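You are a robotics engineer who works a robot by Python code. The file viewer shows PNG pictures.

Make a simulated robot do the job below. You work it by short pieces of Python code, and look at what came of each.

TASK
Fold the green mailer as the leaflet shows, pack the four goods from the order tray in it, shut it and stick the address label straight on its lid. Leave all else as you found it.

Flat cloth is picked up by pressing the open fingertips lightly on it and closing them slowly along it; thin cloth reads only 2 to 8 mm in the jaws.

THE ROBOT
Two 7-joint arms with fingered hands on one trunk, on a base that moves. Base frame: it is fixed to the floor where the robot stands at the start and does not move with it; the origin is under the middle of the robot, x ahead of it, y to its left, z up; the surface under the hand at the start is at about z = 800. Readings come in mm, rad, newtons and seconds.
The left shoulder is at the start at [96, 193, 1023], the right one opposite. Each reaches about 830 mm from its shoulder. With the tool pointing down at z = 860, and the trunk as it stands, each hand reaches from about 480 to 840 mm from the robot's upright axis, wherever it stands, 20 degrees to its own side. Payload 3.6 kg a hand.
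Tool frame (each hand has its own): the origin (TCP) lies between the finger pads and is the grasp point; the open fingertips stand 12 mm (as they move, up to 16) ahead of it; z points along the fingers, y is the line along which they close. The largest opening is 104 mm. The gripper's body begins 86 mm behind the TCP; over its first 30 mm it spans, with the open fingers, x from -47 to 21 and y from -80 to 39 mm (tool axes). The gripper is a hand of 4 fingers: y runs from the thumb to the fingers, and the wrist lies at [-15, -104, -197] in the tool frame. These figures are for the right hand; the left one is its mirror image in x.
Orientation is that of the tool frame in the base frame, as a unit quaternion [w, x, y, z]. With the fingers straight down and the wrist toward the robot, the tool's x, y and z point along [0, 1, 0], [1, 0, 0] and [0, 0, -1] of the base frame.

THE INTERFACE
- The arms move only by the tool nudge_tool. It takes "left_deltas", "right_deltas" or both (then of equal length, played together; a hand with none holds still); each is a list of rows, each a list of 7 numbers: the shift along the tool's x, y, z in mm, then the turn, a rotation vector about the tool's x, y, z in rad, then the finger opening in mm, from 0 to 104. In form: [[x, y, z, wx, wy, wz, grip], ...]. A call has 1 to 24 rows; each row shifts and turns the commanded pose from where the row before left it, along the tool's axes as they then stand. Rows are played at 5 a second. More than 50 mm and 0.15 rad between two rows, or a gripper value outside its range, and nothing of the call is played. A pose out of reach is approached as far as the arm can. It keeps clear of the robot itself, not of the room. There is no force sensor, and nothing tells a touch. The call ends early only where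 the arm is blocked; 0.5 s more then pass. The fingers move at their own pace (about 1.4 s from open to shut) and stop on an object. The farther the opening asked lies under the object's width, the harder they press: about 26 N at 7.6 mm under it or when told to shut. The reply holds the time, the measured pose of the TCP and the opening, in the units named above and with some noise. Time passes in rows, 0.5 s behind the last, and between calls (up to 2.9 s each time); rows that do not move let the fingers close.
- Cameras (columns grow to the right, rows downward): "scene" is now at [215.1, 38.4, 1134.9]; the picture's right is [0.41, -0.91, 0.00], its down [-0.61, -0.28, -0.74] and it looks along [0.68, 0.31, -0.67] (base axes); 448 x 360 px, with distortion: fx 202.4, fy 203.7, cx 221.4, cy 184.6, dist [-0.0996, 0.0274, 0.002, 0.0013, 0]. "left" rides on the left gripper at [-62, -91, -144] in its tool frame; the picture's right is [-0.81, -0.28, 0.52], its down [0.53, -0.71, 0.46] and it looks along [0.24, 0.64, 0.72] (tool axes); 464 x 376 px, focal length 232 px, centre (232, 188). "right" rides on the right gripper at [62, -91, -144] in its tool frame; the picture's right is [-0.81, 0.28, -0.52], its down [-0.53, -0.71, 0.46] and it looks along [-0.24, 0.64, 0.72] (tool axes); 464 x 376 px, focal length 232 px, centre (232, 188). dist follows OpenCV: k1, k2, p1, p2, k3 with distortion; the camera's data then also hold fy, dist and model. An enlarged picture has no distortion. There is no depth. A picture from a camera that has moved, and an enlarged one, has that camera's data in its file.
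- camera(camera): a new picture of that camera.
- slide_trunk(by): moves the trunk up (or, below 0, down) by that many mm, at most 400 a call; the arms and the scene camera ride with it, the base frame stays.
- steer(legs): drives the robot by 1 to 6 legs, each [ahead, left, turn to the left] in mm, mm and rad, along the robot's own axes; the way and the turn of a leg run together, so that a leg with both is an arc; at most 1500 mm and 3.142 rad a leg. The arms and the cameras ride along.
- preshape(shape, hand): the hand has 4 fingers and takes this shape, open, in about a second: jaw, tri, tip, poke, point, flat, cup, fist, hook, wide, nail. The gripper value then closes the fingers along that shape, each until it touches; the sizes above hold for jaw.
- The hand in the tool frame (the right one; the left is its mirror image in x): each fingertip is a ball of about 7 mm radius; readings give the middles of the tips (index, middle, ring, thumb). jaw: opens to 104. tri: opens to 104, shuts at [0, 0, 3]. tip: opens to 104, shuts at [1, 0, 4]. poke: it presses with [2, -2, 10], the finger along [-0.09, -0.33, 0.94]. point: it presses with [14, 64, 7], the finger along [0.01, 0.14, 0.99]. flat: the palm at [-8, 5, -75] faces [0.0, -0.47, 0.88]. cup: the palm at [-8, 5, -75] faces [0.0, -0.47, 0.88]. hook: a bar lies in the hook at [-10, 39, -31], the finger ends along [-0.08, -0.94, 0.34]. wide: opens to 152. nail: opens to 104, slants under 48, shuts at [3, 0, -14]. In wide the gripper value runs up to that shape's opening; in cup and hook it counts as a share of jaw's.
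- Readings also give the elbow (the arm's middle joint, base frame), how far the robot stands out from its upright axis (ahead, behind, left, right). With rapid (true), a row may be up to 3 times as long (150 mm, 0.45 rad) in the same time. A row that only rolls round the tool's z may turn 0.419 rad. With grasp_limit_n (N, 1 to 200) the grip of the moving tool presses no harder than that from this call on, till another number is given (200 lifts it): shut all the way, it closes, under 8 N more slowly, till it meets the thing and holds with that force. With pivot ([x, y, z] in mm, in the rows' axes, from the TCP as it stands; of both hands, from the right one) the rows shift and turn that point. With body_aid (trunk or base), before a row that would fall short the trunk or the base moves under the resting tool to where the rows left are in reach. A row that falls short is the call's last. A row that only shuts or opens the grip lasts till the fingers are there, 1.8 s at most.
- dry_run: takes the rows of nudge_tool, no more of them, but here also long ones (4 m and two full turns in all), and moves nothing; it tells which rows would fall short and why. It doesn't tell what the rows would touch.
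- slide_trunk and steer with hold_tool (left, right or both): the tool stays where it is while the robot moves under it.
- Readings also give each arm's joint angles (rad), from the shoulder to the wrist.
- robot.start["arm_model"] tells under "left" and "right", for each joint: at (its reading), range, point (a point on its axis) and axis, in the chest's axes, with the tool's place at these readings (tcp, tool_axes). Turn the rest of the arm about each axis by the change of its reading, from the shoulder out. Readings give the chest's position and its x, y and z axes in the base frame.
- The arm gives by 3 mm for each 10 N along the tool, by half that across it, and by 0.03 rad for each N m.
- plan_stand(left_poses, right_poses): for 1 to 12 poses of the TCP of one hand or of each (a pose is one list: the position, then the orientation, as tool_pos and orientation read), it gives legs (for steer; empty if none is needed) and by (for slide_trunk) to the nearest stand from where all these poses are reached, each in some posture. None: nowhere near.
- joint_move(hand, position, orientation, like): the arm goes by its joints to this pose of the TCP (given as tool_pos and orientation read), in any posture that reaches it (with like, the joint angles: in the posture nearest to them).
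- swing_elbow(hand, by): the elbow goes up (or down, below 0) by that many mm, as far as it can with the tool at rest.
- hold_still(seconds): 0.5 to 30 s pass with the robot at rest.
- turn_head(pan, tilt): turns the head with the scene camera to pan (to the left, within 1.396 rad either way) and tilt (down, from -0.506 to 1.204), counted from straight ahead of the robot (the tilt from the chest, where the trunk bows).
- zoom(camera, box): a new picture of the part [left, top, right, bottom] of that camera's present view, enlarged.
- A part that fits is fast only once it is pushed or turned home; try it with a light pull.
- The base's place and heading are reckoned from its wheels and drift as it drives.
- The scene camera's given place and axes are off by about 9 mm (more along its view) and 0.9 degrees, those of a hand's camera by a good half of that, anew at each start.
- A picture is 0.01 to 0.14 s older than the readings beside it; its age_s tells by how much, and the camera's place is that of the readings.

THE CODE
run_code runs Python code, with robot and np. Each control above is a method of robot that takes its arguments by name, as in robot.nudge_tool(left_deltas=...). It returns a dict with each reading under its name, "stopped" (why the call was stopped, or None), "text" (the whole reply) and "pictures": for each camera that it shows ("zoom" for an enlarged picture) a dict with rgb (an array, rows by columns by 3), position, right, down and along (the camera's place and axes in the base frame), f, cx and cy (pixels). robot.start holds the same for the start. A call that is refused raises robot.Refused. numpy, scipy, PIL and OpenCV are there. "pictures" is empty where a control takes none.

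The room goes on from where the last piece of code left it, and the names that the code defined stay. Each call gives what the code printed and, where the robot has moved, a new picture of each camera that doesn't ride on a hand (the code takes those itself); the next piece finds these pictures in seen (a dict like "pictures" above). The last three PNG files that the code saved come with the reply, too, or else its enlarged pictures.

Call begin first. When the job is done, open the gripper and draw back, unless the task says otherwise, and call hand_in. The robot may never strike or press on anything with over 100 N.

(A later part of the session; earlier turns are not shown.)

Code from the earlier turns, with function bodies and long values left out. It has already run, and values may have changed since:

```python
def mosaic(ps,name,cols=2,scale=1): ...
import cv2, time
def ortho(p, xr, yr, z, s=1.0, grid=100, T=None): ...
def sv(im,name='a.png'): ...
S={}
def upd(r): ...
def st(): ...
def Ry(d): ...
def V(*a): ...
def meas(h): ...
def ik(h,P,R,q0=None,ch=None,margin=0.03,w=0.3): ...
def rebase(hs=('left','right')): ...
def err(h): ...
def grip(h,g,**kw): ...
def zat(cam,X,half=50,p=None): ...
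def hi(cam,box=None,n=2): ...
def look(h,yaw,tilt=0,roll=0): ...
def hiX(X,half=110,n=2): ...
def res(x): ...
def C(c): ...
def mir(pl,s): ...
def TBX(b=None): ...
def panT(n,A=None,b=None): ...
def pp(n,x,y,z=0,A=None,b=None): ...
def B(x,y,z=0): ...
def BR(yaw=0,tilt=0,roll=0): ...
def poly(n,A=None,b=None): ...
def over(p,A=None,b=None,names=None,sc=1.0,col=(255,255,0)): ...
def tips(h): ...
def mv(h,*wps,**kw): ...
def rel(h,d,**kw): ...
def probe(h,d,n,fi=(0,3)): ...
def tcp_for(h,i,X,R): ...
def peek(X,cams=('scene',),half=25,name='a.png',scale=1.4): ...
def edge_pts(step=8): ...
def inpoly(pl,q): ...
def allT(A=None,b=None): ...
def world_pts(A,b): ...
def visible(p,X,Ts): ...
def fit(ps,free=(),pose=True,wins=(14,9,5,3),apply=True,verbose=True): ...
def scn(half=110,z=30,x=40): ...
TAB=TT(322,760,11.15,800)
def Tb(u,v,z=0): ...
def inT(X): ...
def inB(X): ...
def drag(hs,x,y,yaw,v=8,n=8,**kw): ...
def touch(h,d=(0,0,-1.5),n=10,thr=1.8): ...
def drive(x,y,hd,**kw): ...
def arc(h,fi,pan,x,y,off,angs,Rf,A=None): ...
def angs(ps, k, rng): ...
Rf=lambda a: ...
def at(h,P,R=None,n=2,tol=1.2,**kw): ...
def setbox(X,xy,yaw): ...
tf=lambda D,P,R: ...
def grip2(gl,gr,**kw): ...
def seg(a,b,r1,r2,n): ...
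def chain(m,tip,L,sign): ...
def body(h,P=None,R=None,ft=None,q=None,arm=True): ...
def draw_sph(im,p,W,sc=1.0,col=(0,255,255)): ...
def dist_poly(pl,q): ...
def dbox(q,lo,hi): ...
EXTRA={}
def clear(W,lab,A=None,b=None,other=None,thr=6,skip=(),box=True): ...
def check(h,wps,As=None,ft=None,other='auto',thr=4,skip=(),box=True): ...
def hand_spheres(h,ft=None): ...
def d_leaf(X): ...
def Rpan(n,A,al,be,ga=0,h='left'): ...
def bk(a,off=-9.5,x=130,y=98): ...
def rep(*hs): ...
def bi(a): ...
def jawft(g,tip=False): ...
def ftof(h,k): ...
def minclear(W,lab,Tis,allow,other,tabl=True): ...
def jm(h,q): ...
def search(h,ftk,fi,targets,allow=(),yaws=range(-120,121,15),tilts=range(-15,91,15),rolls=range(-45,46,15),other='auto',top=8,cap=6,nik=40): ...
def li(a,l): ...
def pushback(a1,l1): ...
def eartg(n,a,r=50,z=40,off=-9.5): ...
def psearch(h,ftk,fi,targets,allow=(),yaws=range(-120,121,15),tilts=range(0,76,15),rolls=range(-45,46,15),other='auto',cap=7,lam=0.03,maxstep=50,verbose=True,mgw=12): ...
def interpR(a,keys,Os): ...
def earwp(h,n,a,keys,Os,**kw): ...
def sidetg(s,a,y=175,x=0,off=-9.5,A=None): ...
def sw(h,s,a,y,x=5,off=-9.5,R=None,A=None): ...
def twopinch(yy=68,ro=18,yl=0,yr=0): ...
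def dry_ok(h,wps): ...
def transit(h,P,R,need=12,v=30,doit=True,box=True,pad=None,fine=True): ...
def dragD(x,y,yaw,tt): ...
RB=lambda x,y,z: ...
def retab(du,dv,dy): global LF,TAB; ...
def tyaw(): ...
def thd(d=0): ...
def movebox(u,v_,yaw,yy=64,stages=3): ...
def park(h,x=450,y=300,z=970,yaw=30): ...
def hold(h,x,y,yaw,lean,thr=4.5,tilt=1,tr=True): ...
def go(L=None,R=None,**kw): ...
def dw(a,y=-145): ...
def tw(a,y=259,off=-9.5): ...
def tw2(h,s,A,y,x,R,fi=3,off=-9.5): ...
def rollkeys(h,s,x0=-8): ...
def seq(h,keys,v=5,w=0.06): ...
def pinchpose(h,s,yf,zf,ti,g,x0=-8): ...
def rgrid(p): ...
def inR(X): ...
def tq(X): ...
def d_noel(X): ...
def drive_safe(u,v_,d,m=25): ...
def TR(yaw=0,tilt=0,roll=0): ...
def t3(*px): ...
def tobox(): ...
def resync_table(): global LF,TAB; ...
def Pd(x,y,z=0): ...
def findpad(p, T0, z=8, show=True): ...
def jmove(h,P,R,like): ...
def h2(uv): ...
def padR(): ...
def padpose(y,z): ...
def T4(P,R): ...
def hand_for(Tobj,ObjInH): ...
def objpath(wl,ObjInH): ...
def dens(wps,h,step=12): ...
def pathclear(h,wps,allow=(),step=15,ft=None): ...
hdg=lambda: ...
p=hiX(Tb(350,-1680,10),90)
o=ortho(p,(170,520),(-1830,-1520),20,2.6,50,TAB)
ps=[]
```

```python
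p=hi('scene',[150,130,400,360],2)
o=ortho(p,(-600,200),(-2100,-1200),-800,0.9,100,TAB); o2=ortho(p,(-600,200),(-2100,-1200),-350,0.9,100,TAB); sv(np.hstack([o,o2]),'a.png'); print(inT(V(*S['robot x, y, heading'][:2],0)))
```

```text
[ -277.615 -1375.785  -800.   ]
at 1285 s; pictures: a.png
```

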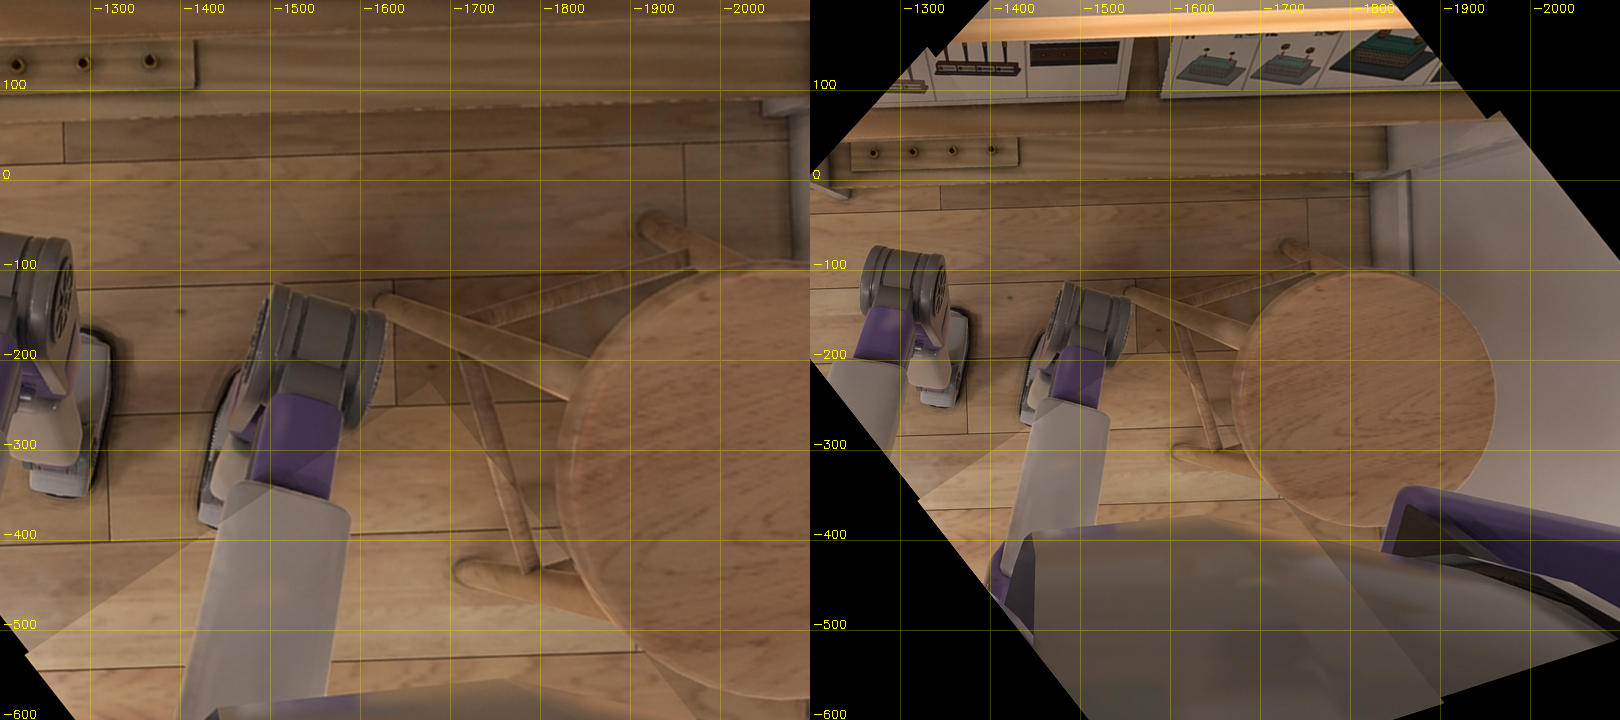

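```python
print([ (k,inT(np.array(v))) for k,v in S.items() if 'elbow' in k], inT(meas('left')[0]), inT(np.array(S['chest position'])))
upd(robot.turn_head(pan=0.9,tilt=0.6)); p=C('scene'); pl=C('left'); mosaic([p,pl],'a.png',cols=2,scale=1.8)
W,lab=body('left'); print(minclear(W,lab,{},(),None))
for n,f_ in EXTRA.items(): d=f_(W[:,:3])-W[:,3]; print(n,d.min().round(),lab[d.argmin()])
```

```text
[('left_elbow', array([ -18.873, -954.09 ,   99.6  ])), ('right_elbow', array([ -205.473, -1898.765,   252.3  ]))] [  183.763 -1128.349   258.6  ] [ -199.598 -1393.126   246.2  ]
(np.float64(51.559202429320706), 'fore-table')
leaflet 81.0 t2
noel 147.0 f2
stamps 124.0 fore
rwall 817.0 upper
at 1287 s; pictures: scene, a.png
```

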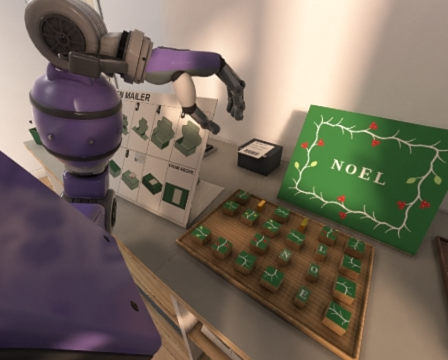

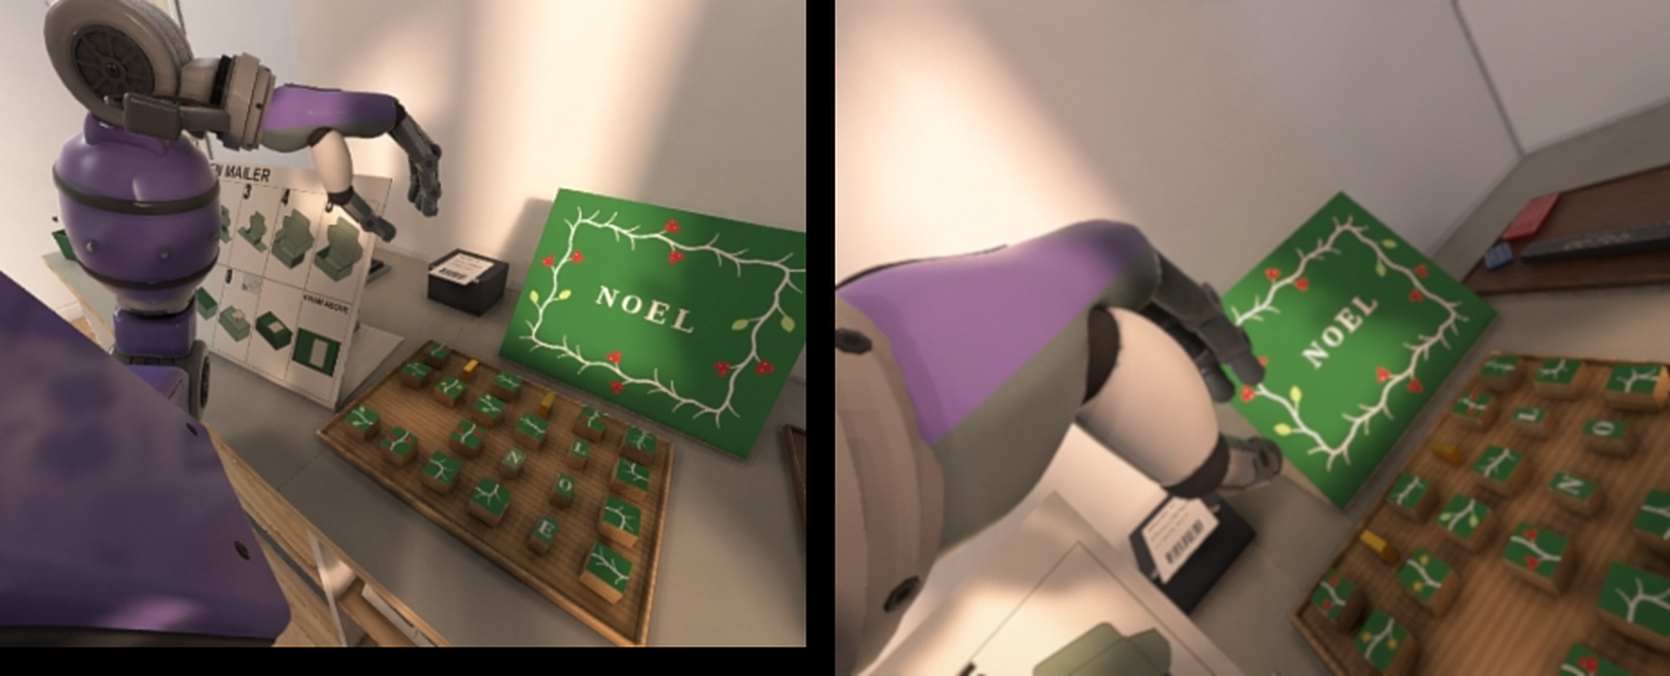

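```python
upd(robot.turn_head(pan=-0.3,tilt=0.75))
p=hiX(Tb(350,-1660,10),80)
o=ortho(p,(190,500),(-1820,-1540),21,3,50,TAB); sv(o,'a.png')
q0=np.array(S['right_joint angles'])
for nm,(u,v_,yw) in {'pen':(318,-1620,90),'pen2':(318,-1620,-90),'red':(445,-1720,7),'blue':(450,-1620,37)}.items():
    for z in (15,100):
        P=Tb(u,v_,z); R=TR(yw,0); q,e=ik('right',P,R,q0); print(nm,z,round(e,1),q.round(2),minclear(*body('right',P,R,hand_spheres('right'),q),{},(),None))
```

```text
pen 15 0.0 [ 2.02  0.4  -1.2   0.81  1.88 -1.56 -1.39] (np.float64(3.7000000000000455), 't1-table')
pen 100 0.0 [ 2.16  0.38 -1.14  0.78  1.88 -1.69 -1.31] (np.float64(35.8506033113267), 'f2-noel')
pen2 15 0.0 [ 2.16  0.22 -1.57  1.18  1.03 -1.97  2.22] (np.float64(-22.000000000000227), 'cam-noel')
pen2 100 0.0 [ 2.43  0.21 -1.75  1.15  1.31 -1.95  2.19] (np.float64(-22.000000000000227), 'cam-noel')
red 15 0.0 [ 2.02  0.32 -1.03  0.61  1.16 -1.05 -0.14] (np.float64(3.7000000000000455), 't1-table')
red 100 0.0 [ 2.22  0.32 -1.24  0.56  1.37 -1.12 -0.13] (np.float64(83.45709862376248), 'f2-wall')
blue 15 5.5 [ 2.12  0.06 -1.09  0.19  1.56 -1.11 -0.84] (np.float64(3.7000000000000455), 't1-table')
blue 100 7.7 [ 2.3   0.07 -1.47  0.19  1.93 -1.19 -0.79] (np.float64(62.030196245067444), 'f0-noel')
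at 1289 s; pictures: scene, a.png
```

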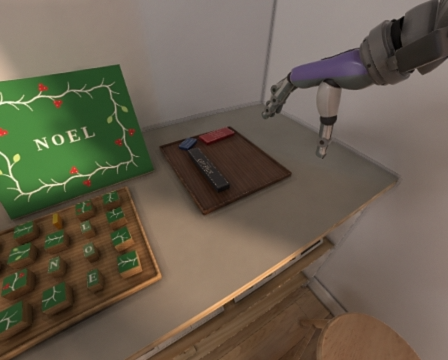

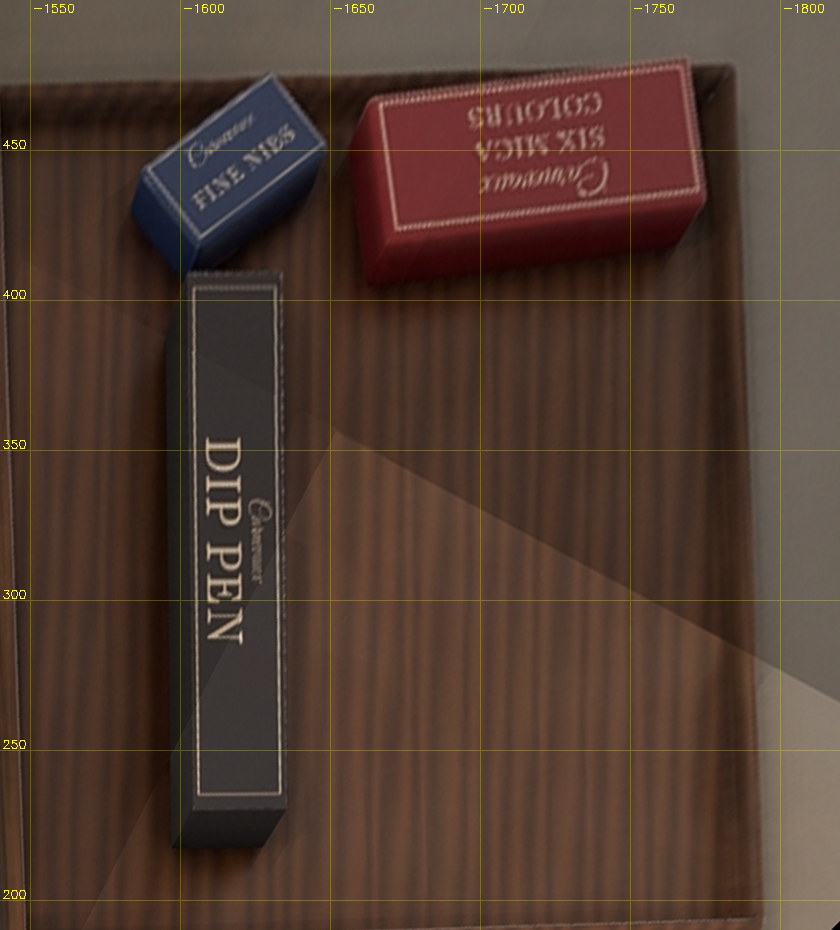

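```python
transit('left',RB(370,330,1090),look(0,hdg()-20,30),fine=False)
u,v_,_=inT(V(*S['robot x, y, heading'][:2],0))
drive_safe(u,v_,-3)
upd(robot.turn_head(pan=-0.45,tilt=0.75))
p=hiX(Tb(380,-1660,10),70)
o=ortho(p,(190,500),(-1820,-1540),17,2.6,50,TAB)
transit('right',Tb(420,-1730,110),TR(7,0))
pr=hi('right',None,2)
o2=ortho(pr,(190,500),(-1820,-1540),17,2.6,50,TAB); sv(np.hstack([o,o2]),'a.png')
```

```text
drive clearance (np.float64(82.65310070245255), 'x-table')
robot [336.6, -630.3, 0.194] None
right at [1097.6 -803.8  909.7] [-1.5 -0.5 -0.3] [-0.1 -0.3 -0.3]
at 1299 s; pictures: scene, a.png
```

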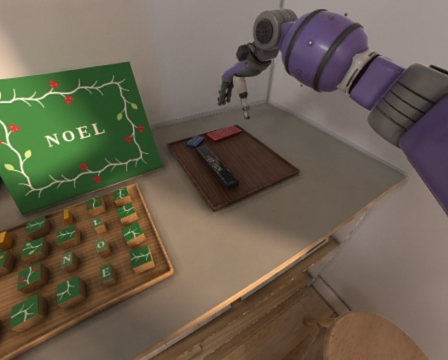

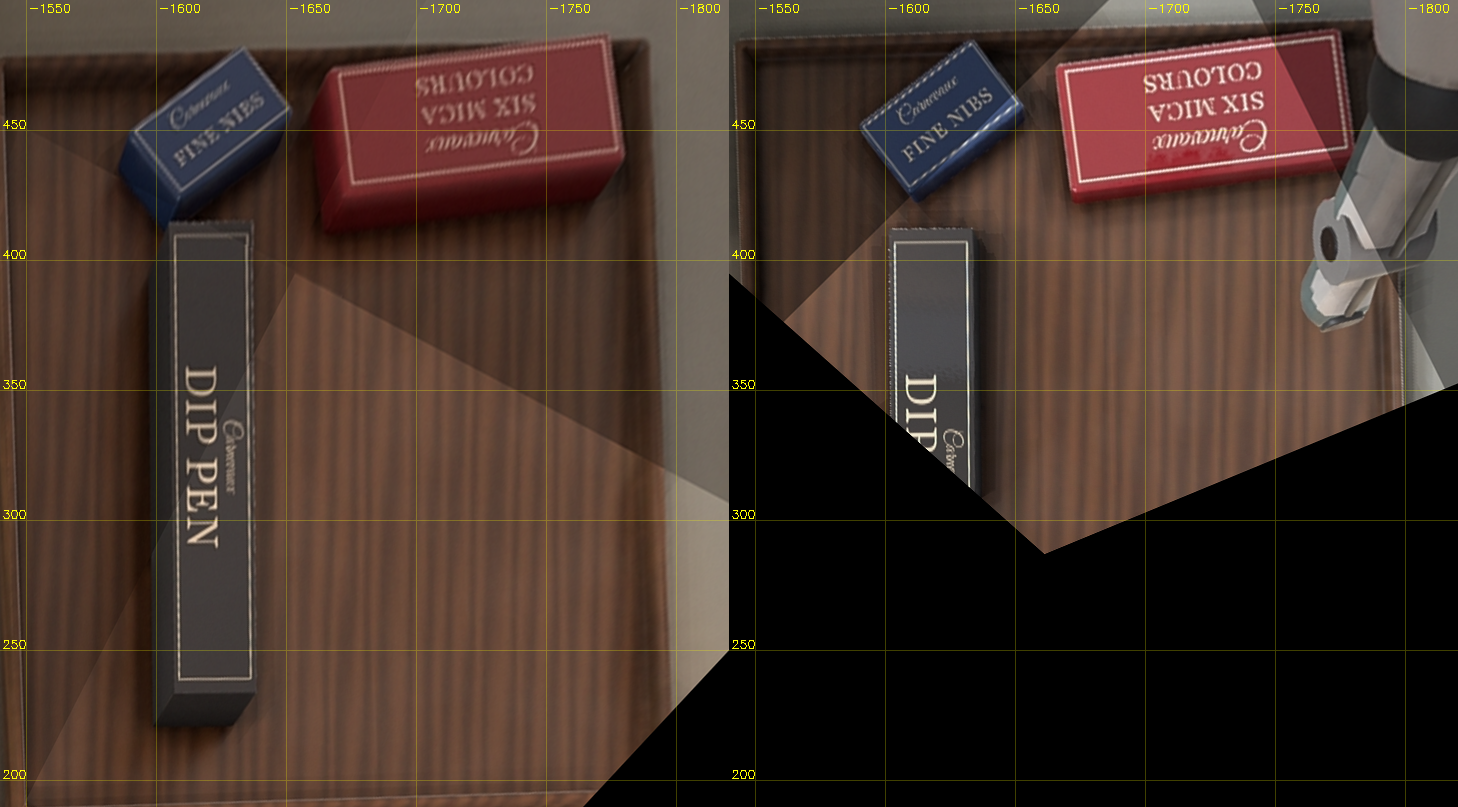

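```python
grip('right',16,grasp_limit_n=20); print(np.array(S['right_fingertips']))
R=TR(7,0)
mv('right',(Tb(457,-1722,60),R),v=15); at('right',Tb(457,-1722,34),R,v=8)
touch('right',(0,0,-1.5),n=10,thr=1.5)
print([inT(w).round(1) for w in tips('right')])
p1=C('right')
d=Tb(-1,0,0)-Tb(0,0,0)
rel('right',d*30,v=5); p2=C('right'); mosaic([p1,p2],'a.png',cols=2,scale=1.4)
```

```text
[[  6.8  15.4   4.2]
 [-11.4  14.7   4.2]
 [-28.3  15.5   0.9]
 [  0.9 -15.5   2.6]]
right [1132.5 -787.7  858.8] err [-0.7 -1.  -1.2] [ 0.  -0.2 -0.2] w 14.6
right at [1133.9 -787.3  832.8] [ 0.7 -0.6 -1.2] [-0. -0. -0.]
right touch -1.2 [1.6] tips z [829.9 829.9 833.2 831.5] cmd [1133.2 -786.7  832.5]
[array([  472.2, -1711.3,    29.9]), array([  473.7, -1729.5,    29.9]), array([  476.6, -1746.2,    33.2]), array([  442.3, -1720.9,    31.5])]
right [1104.1 -793.1  833. ] err [0.1 0.7 0.5] [-0. -0. -0.] w 14.6
at 1307 s; pictures: scene, a.png
```

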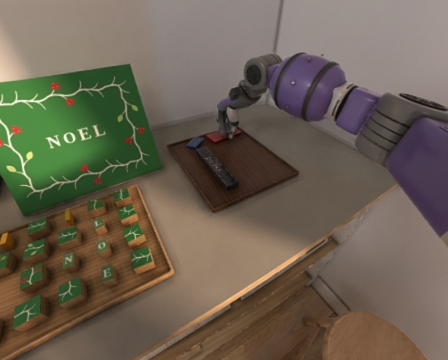

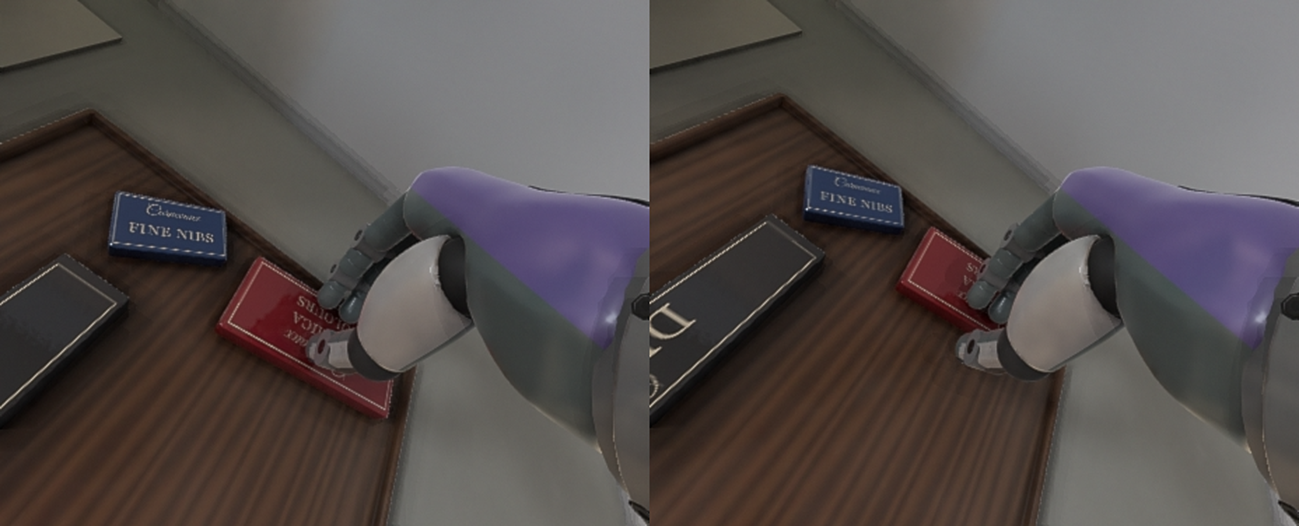

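```python
at('right',Tb(457,-1722,33),R,v=8)
for i in range(8):
    rel('right',(0,0,-1.5),quiet=True); e=err('right')[0][2]; zt=tips('right')[:,2]-800; print(round(e,1),zt.round(1))
    if zt.min()<26 and e>2.2: break
p1=C('right')
rel('right',d*30,v=5); p2=C('right'); mosaic([p1,p2],'a.png',cols=2,scale=1.4)
```

```text
right at [1133.5 -785.8  832.4] [ 0.3  0.9 -0.6] [-0.   0.2 -0. ]
0.6 [27.9 27.9 31.2 29.5]
0.6 [26.4 26.4 29.7 28. ]
1.6 [25.9 25.9 29.2 27.5]
3.1 [25.9 25.9 29.2 27.5]
right [1104.1 -791.7  829.4] err [0.1 2.1 2.4] [ 0.1 -0.3 -0. ] w 16.8
at 1311 s; pictures: scene, a.png
```

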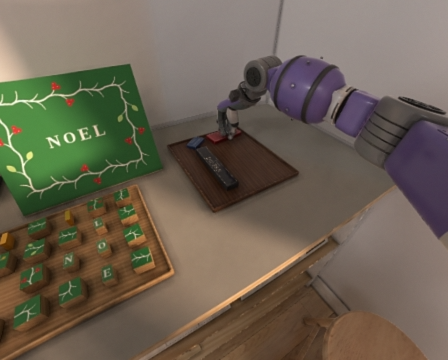

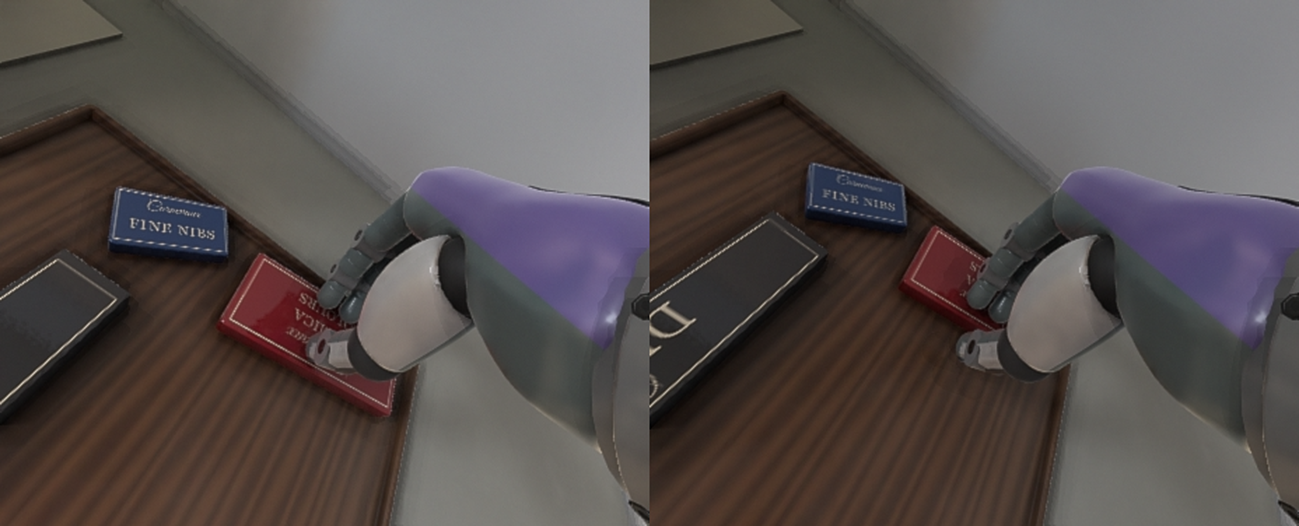

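```python
rel('right',(0,0,15),quiet=True)
grip('right',80); ft=np.array(S['right_fingertips']); print(ft)
R=TR(7,0)@Ry(4)
def tcp_mid(X,R,ft,idx=(0,1,2)): return X-R@ft[list(idx)].mean(0)
P=tcp_mid(Tb(493,-1727,34),R,ft); print(inT(P),[inT(w).round(1) for w in ft@R.T+P])
at('right',P,R,v=8)
for i in range(9):
    rel('right',(0,0,-1.5),quiet=True); e=err('right')[0][2]; zt=tips('right')[:,2]-800; print(round(e,1),zt.round(1))
    if (zt[:3].min()<27 and e>1.8) or zt[:3].min()<20: break
peek(Tb(470,-1722,17),('scene','right'),half=30)
```

```text
[[  5.3  47.4   3.9]
 [-10.4  45.8   4. ]
 [-28.1  48.1   0.3]
 [  0.1 -48.1   3.1]]
[  444.929 -1721.972    37.499] [array([  491.3, -1710.7,    34. ]), array([  491.6, -1726.4,    32.8]), array([  496.1, -1743.9,    35.2]), array([  397.1, -1727.5,    34.4])]
right at [1121.8 -788.8  837.5] [0.4 0.7 0. ] [ 0.   0.  -0.1]
0.0 [32.4 30.8 33.8 32.9]
0.9 [31.8 30.8 33.2 32.3]
2.2 [31.6 30.6 33.  32.1]
-0.8 [27.1 26.1 28.5 27.6]
0.7 [27.1 26.1 28.5 27.6]
0.3 [25.2 24.2 26.6 25.7]
-0.3 [23.1 22.1 24.5 23.6]
1.7 [23.6 22.6 25.  24.1]
0.6 [21.1 20.1 22.4 21.5]
at 1320 s; pictures: scene, a.png
```

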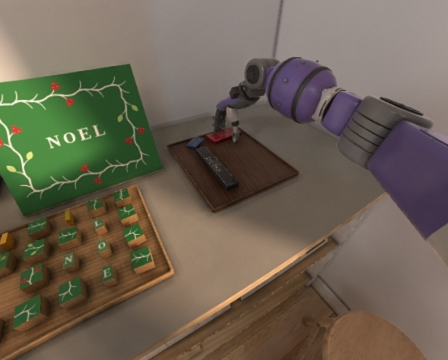

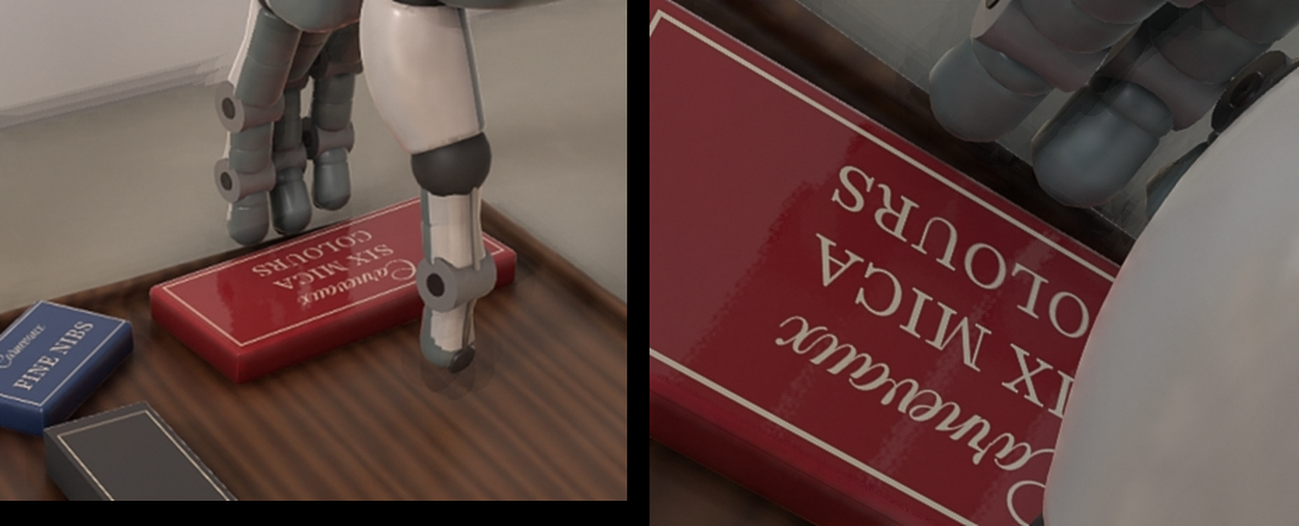

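```python
d7=TR(7,0)[:,1]*-1
rel('right',d7*30,v=4)
print([inT(w).round(1) for w in tips('right')])
peek(Tb(450,-1722,17),('scene','right'),half=35)
```

```text
right [1093.5 -801.1  824.5] err [ 0.1 -0.9  0.5] [-0.1 -0.  -0. ] w 81.3
[array([  461.4, -1715.3,    20.9]), array([  462.9, -1731.7,    19.9]), array([  466.2, -1748.5,    22.3]), array([  367.3, -1732. ,    21.4])]
at 1323 s; pictures: scene, a.png
```

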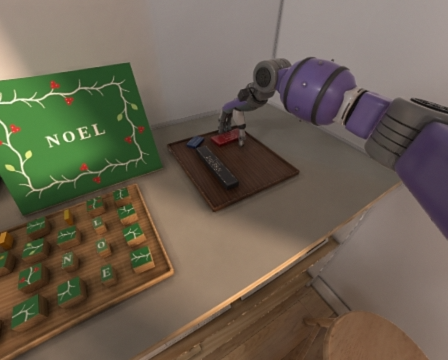

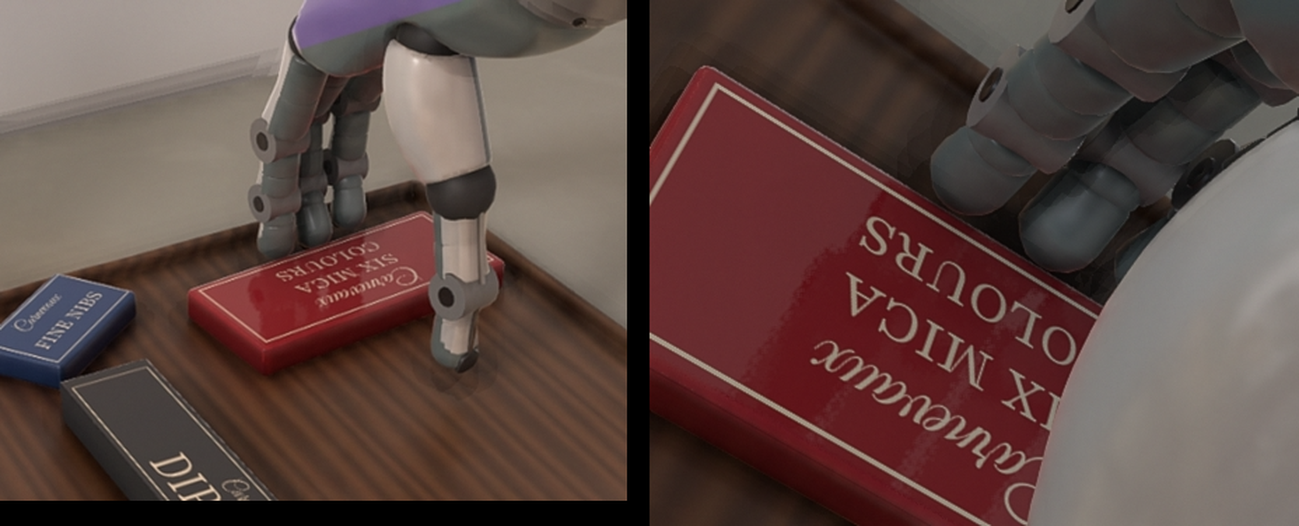

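```python
rel('right',(0,0,-3),quiet=True)
rel('right',Tb(-130,8,0)-Tb(0,0,0),v=6)
rel('right',Tb(5,0,30)-Tb(0,0,0),v=10)
grip('right',52)
R=TR(37,8)
P=Tb(453,-1621,60)
print(dry_ok('right',[(P,R),(Tb(453,-1621,16),R)]))
transit('right',P,R)
pr=hi('right',None,2); p=hiX(Tb(380,-1660,10),70)
o=ortho(p,(190,500),(-1820,-1540),17,2.6,50,TAB);o2=ortho(pr,(190,500),(-1820,-1540),17,2.6,50,TAB); sv(np.hstack([o,o2]),'a.png'); print(np.array(S['right_fingertips']))
```

```text
right [ 965.7 -824.3  821.2] err [ 0.5 -0.8  0.2] [-0.  -0.1 -0. ] w 81.3
right [ 969.4 -822.   850.8] err [-0.7  0.3 -0.2] [-0.1 -0.  -0. ] w 81.3
(True, 'every row is in reach')
right at [1104.7 -689.3  859.5] [-0.4  0.3 -0.5] [-0.1 -0.   0.2]
[[  6.1  32.5   4.2]
 [-10.4  33.2   3.9]
 [-28.6  34.3   0.1]
 [ -0.1 -33.2   3. ]]
at 1334 s; pictures: scene, a.png
```

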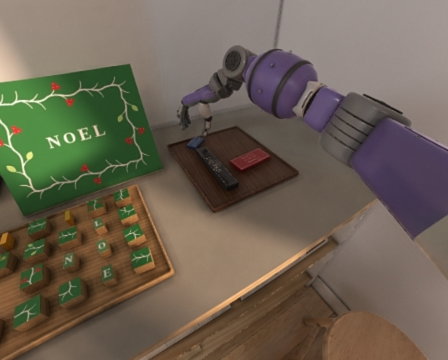

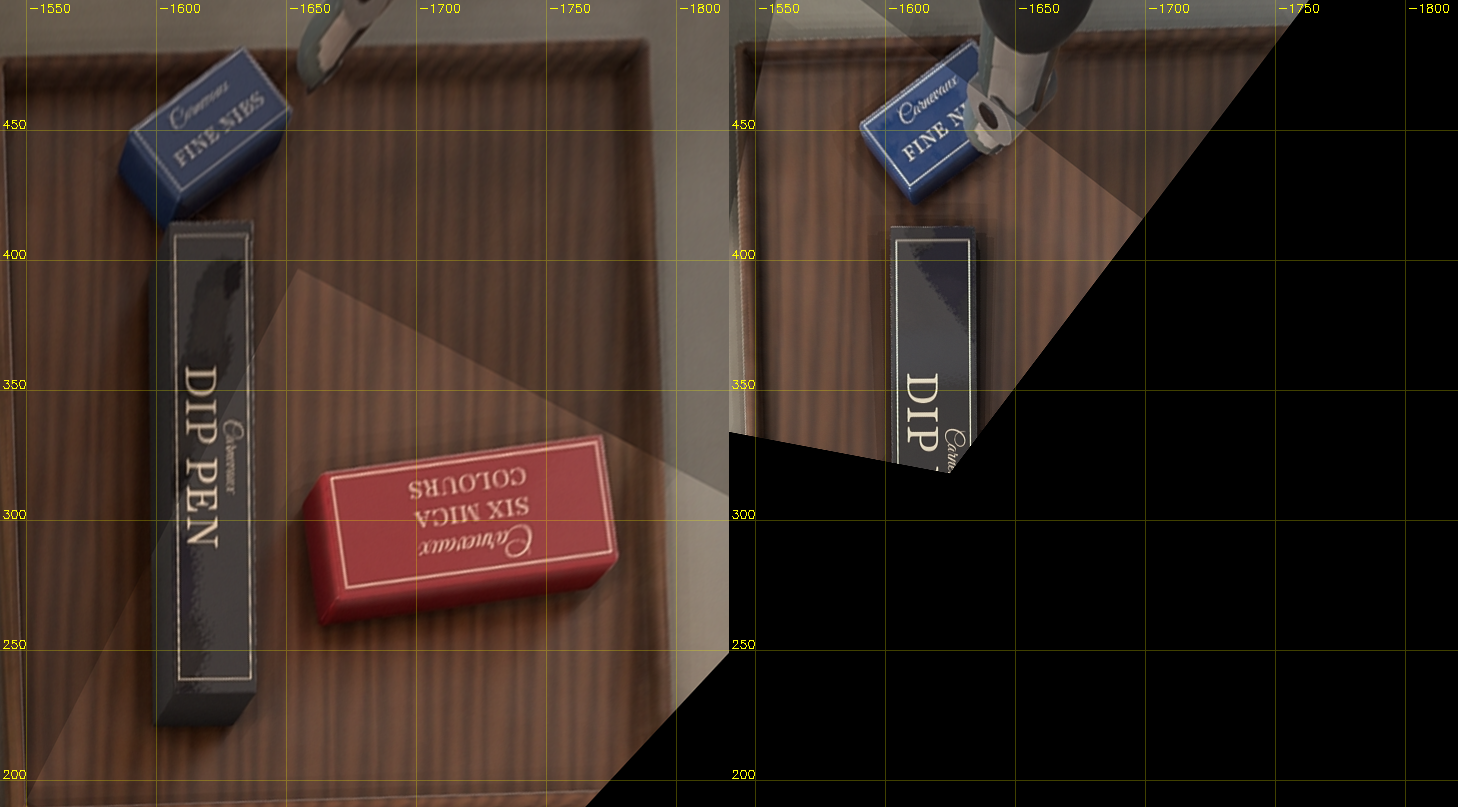

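```python
ft=np.array(S['right_fingertips']); R=TR(37,2)@Ry(3)
n37=V(np.cos(np.radians(37)),np.sin(np.radians(37)),0); l37=V(-n37[1],n37[0],0)
Xm=V(455,-1622,0)+n37*26+l37*0
P=tcp_mid(Tb(Xm[0],Xm[1],21.3),R,ft); print(inT(P),[inT(w).round(1) for w in ft@R.T+P])
print(dry_ok('right',[(P+V(0,0,12),R),(P,R)]))
at('right',P+V(0,0,12),R,v=8); mv('right',(P,R),v=3)
print([inT(w).round(1) for w in tips('right')])
peek(Tb(455,-1622,17),('scene','right'),half=30)
```

```text
[  442.563 -1617.838    23.438] [array([  464.8, -1593.2,    20.7]), array([  475.3, -1605.9,    20.2]), array([  487.2, -1620. ,    23. ]), array([  416.1, -1637.7,    19.3])]
(True, 'every row is in reach')
right at [1094.  -689.1  835. ] [-0.3 -0.1 -0.4] [-0.2 -0.2  0.3]
right [1092.9 -688.4  823.9] err [-1.4  0.6  0.5] [-0.2 -0.2  0.2] w 51.2
[array([  463.6, -1592.2,    21.1]), array([  474.1, -1604.9,    20.6]), array([  486. , -1618.9,    23.6]), array([  415. , -1636.9,    19.8])]
at 1336 s; pictures: scene, a.png
```

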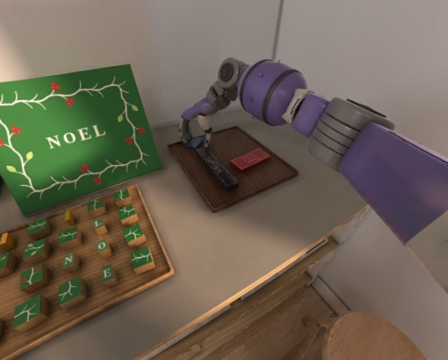

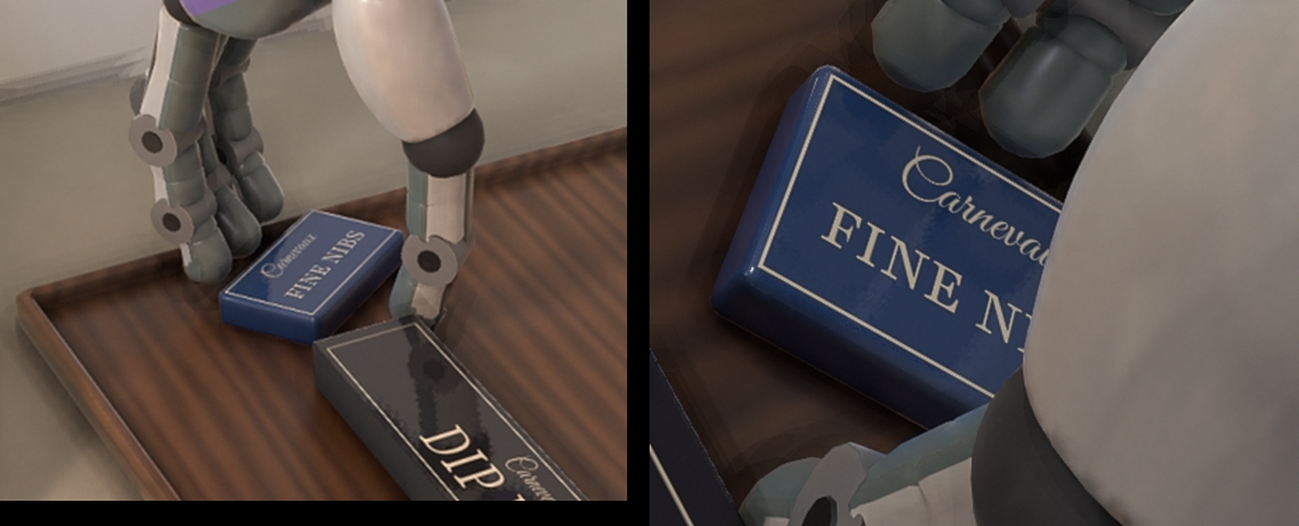

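```python
dT=lambda u,v_,z=0: Tb(u,v_,z)-Tb(0,0,0)
rel('right',dT(-2,-8),v=3,quiet=True)
rel('right',dT(-15,-27),v=4,quiet=True)
p1=C('right')
rel('right',dT(0,0,-3),quiet=True)
rel('right',dT(-28,-42),v=5)
print([inT(w).round(1) for w in tips('right')])
p2=C('right'); mosaic([p1,p2],'a.png',cols=2,scale=1.4)
```

```text
right [1069.8 -773.8  819.7] err [ 0.8  0.7 -0.7] [-0.1 -0.2  0.2] w 51.2
[array([  420.7, -1669.6,    17. ]), array([  431.3, -1682.3,    16.5]), array([  443.2, -1696.3,    19.4]), array([  372.2, -1714.3,    15.5])]
at 1342 s; pictures: scene, a.png
```

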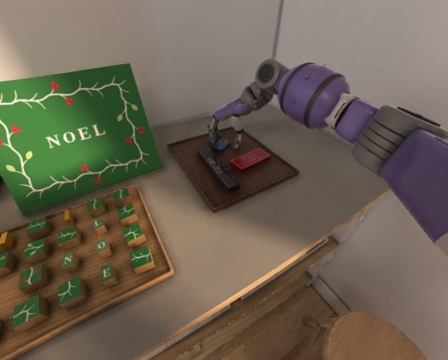

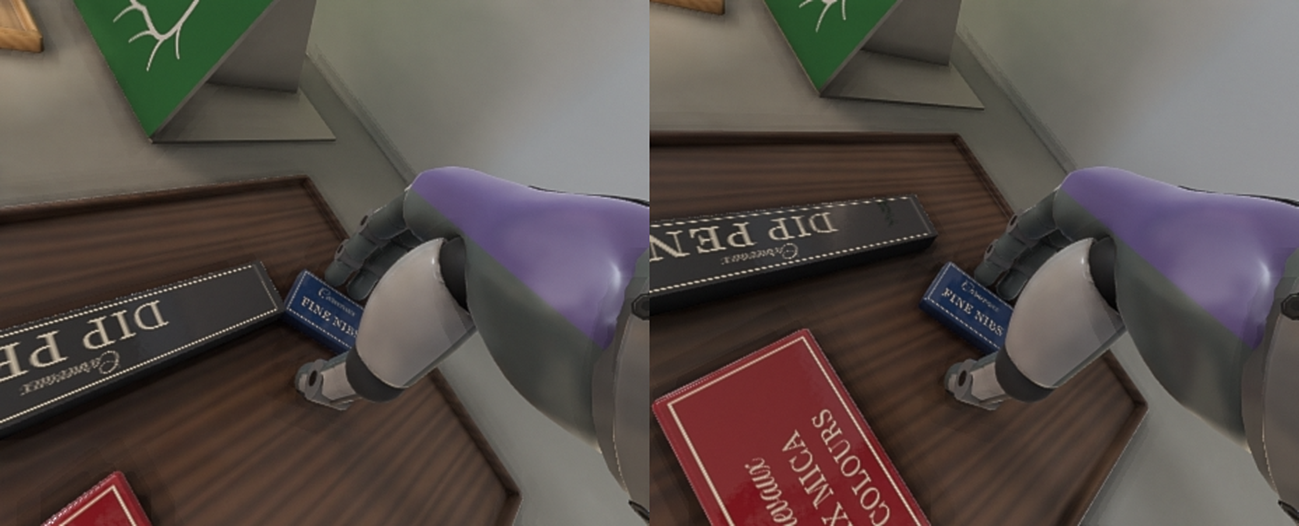

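```python
rel('right',dT(-16,-12),v=5,quiet=True)
rel('right',dT(3,2,45),v=12,quiet=True)
grip('right',46)
R=TR(90,0)@Ry(2)
transit('right',Tb(323,-1620,70),R)
pr=hi('right',None,2); p=hiX(Tb(350,-1660,10),70)
o=ortho(p,(190,500),(-1820,-1540),21,2.6,50,TAB);o2=ortho(pr,(190,500),(-1820,-1540),21,2.6,50,TAB); sv(np.hstack([o,o2]),'a.png'); print(np.array(S['right_fingertips']),S['right_joint angles'])
```

```text
right at [ 979.4 -719.2  870.7] [0.7 0.4 0.7] [ 0.  -0.   0.3]
[[  6.3  30.3   4.2]
 [-10.2  29.8   4. ]
 [-27.7  30.9  -0.2]
 [ -0.4 -30.8   3.4]] [2.091, 0.646, -1.168, 0.951, 1.937, -1.651, -1.262]
at 1349 s; pictures: scene, a.png
```

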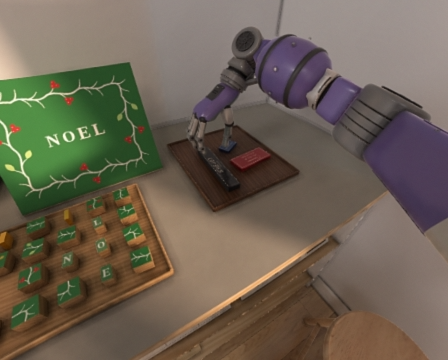

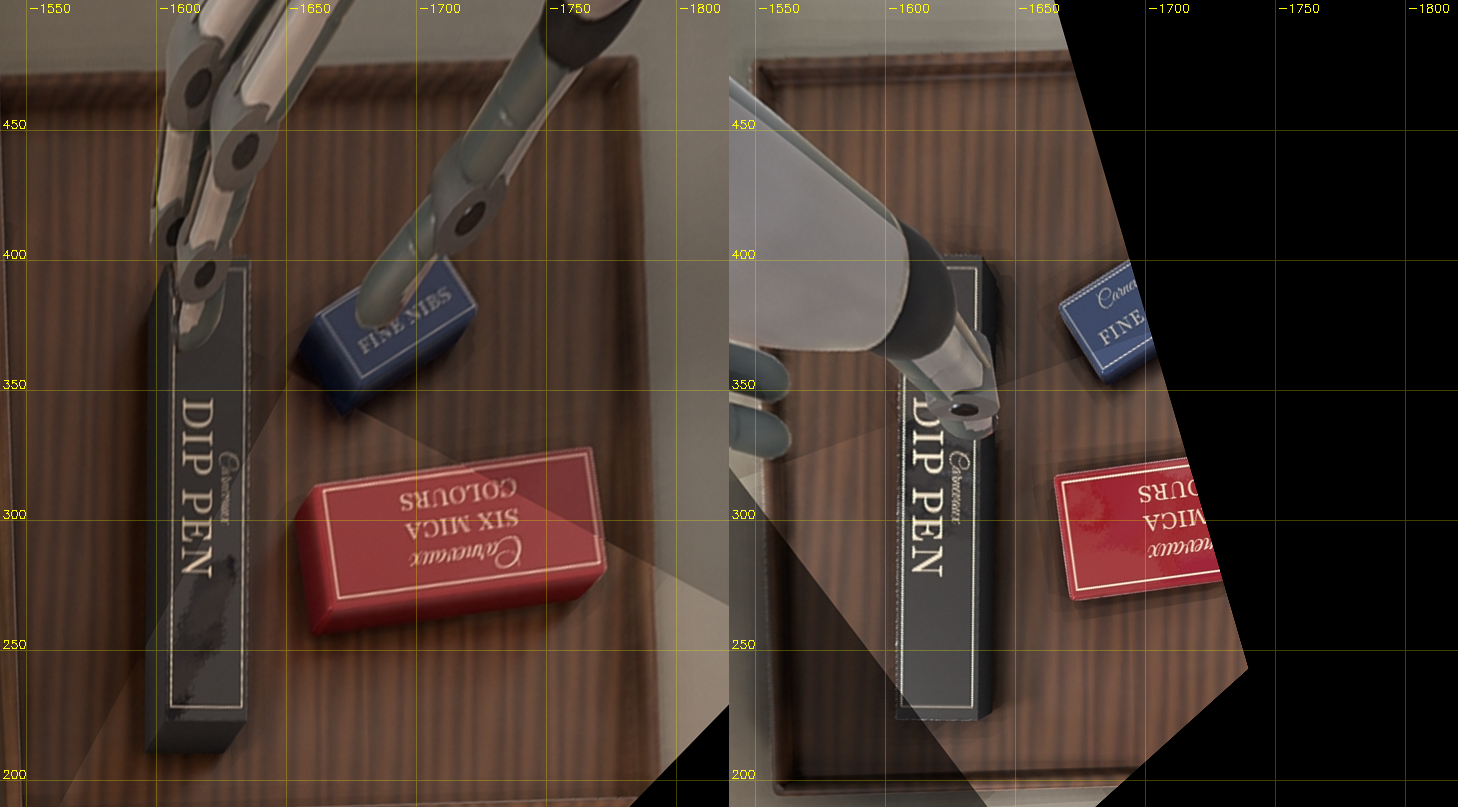

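```python
R=TR(89.6,0)@Ry(2)
at('right',Tb(311,-1620.5,36),R,v=10)
mv('right',(Tb(311,-1620.5,19.5),R),v=4)
print([inT(w).round(1) for w in tips('right')])
print(grip('right',0,grasp_limit_n=12)); print(np.array(S['right_fingertips']),err('right'))
rel('right',(0,0,25),v=5)
peek(Tb(313,-1620,35),('scene','right'),half=50)
```

```text
right at [ 967.4 -721.1  835.5] [ 0.3  1.9 -0.5] [-0.1 -0.1 -0.4]
right [ 966.7 -720.7  819.2] err [-0.4  2.3 -0.3] [ 0.1  0.3 -0.3] w 45.5
[array([  305. , -1587.8,    15.3]), array([  321.5, -1588.5,    14.9]), array([  339.2, -1587.6,    18.4]), array([  311. , -1649. ,    15.7])]
25.2
[[  6.5  17.2   3.8]
 [-10.9  17.4   3.1]
 [-28.1  16.2   0.6]
 [  0.1 -24.3   3.1]] (array([-0.035,  1.3  ,  0.3  ]), array([ 0.177,  0.444, -0.329]))
right [ 965.8 -720.9  844.1] err [-1.3  2.1 -0.4] [ 0.2  0.4 -0.3] w 23.8
at 1355 s; pictures: scene, a.png
```

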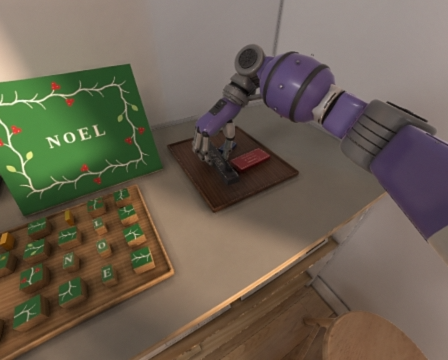

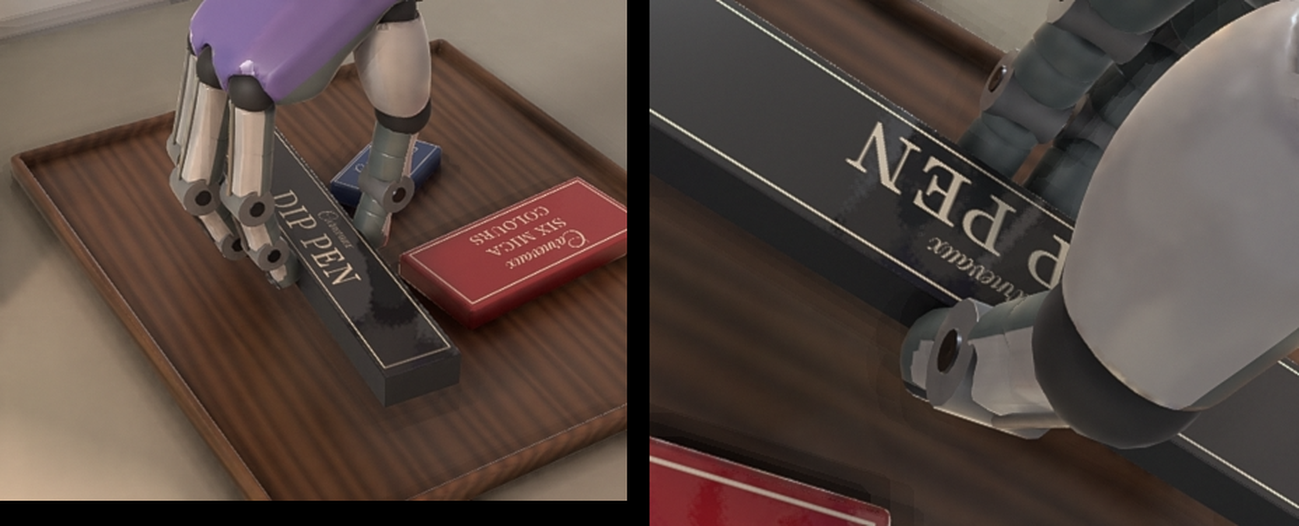

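```python
upd(robot.hold_still(seconds=3)); print(S['right_width'],np.array(S['right_fingertips']))
p1=zat('scene',Tb(280,-1620,38),28); p2=C('right')
sv(cv2.resize(p1['rgb'],None,fx=2,fy=2,interpolation=cv2.INTER_CUBIC),'a.png'); sv(cv2.resize(p2['rgb'],None,fx=2,fy=2,interpolation=cv2.INTER_CUBIC),'b.png')
```

```text
23.9 [[  5.8  17.7   4.9]
 [-10.9  17.4   3.1]
 [-28.1  17.4  -0.7]
 [ -0.1 -24.2   2.8]]
at 1358 s; pictures: scene, a.png, b.png
```

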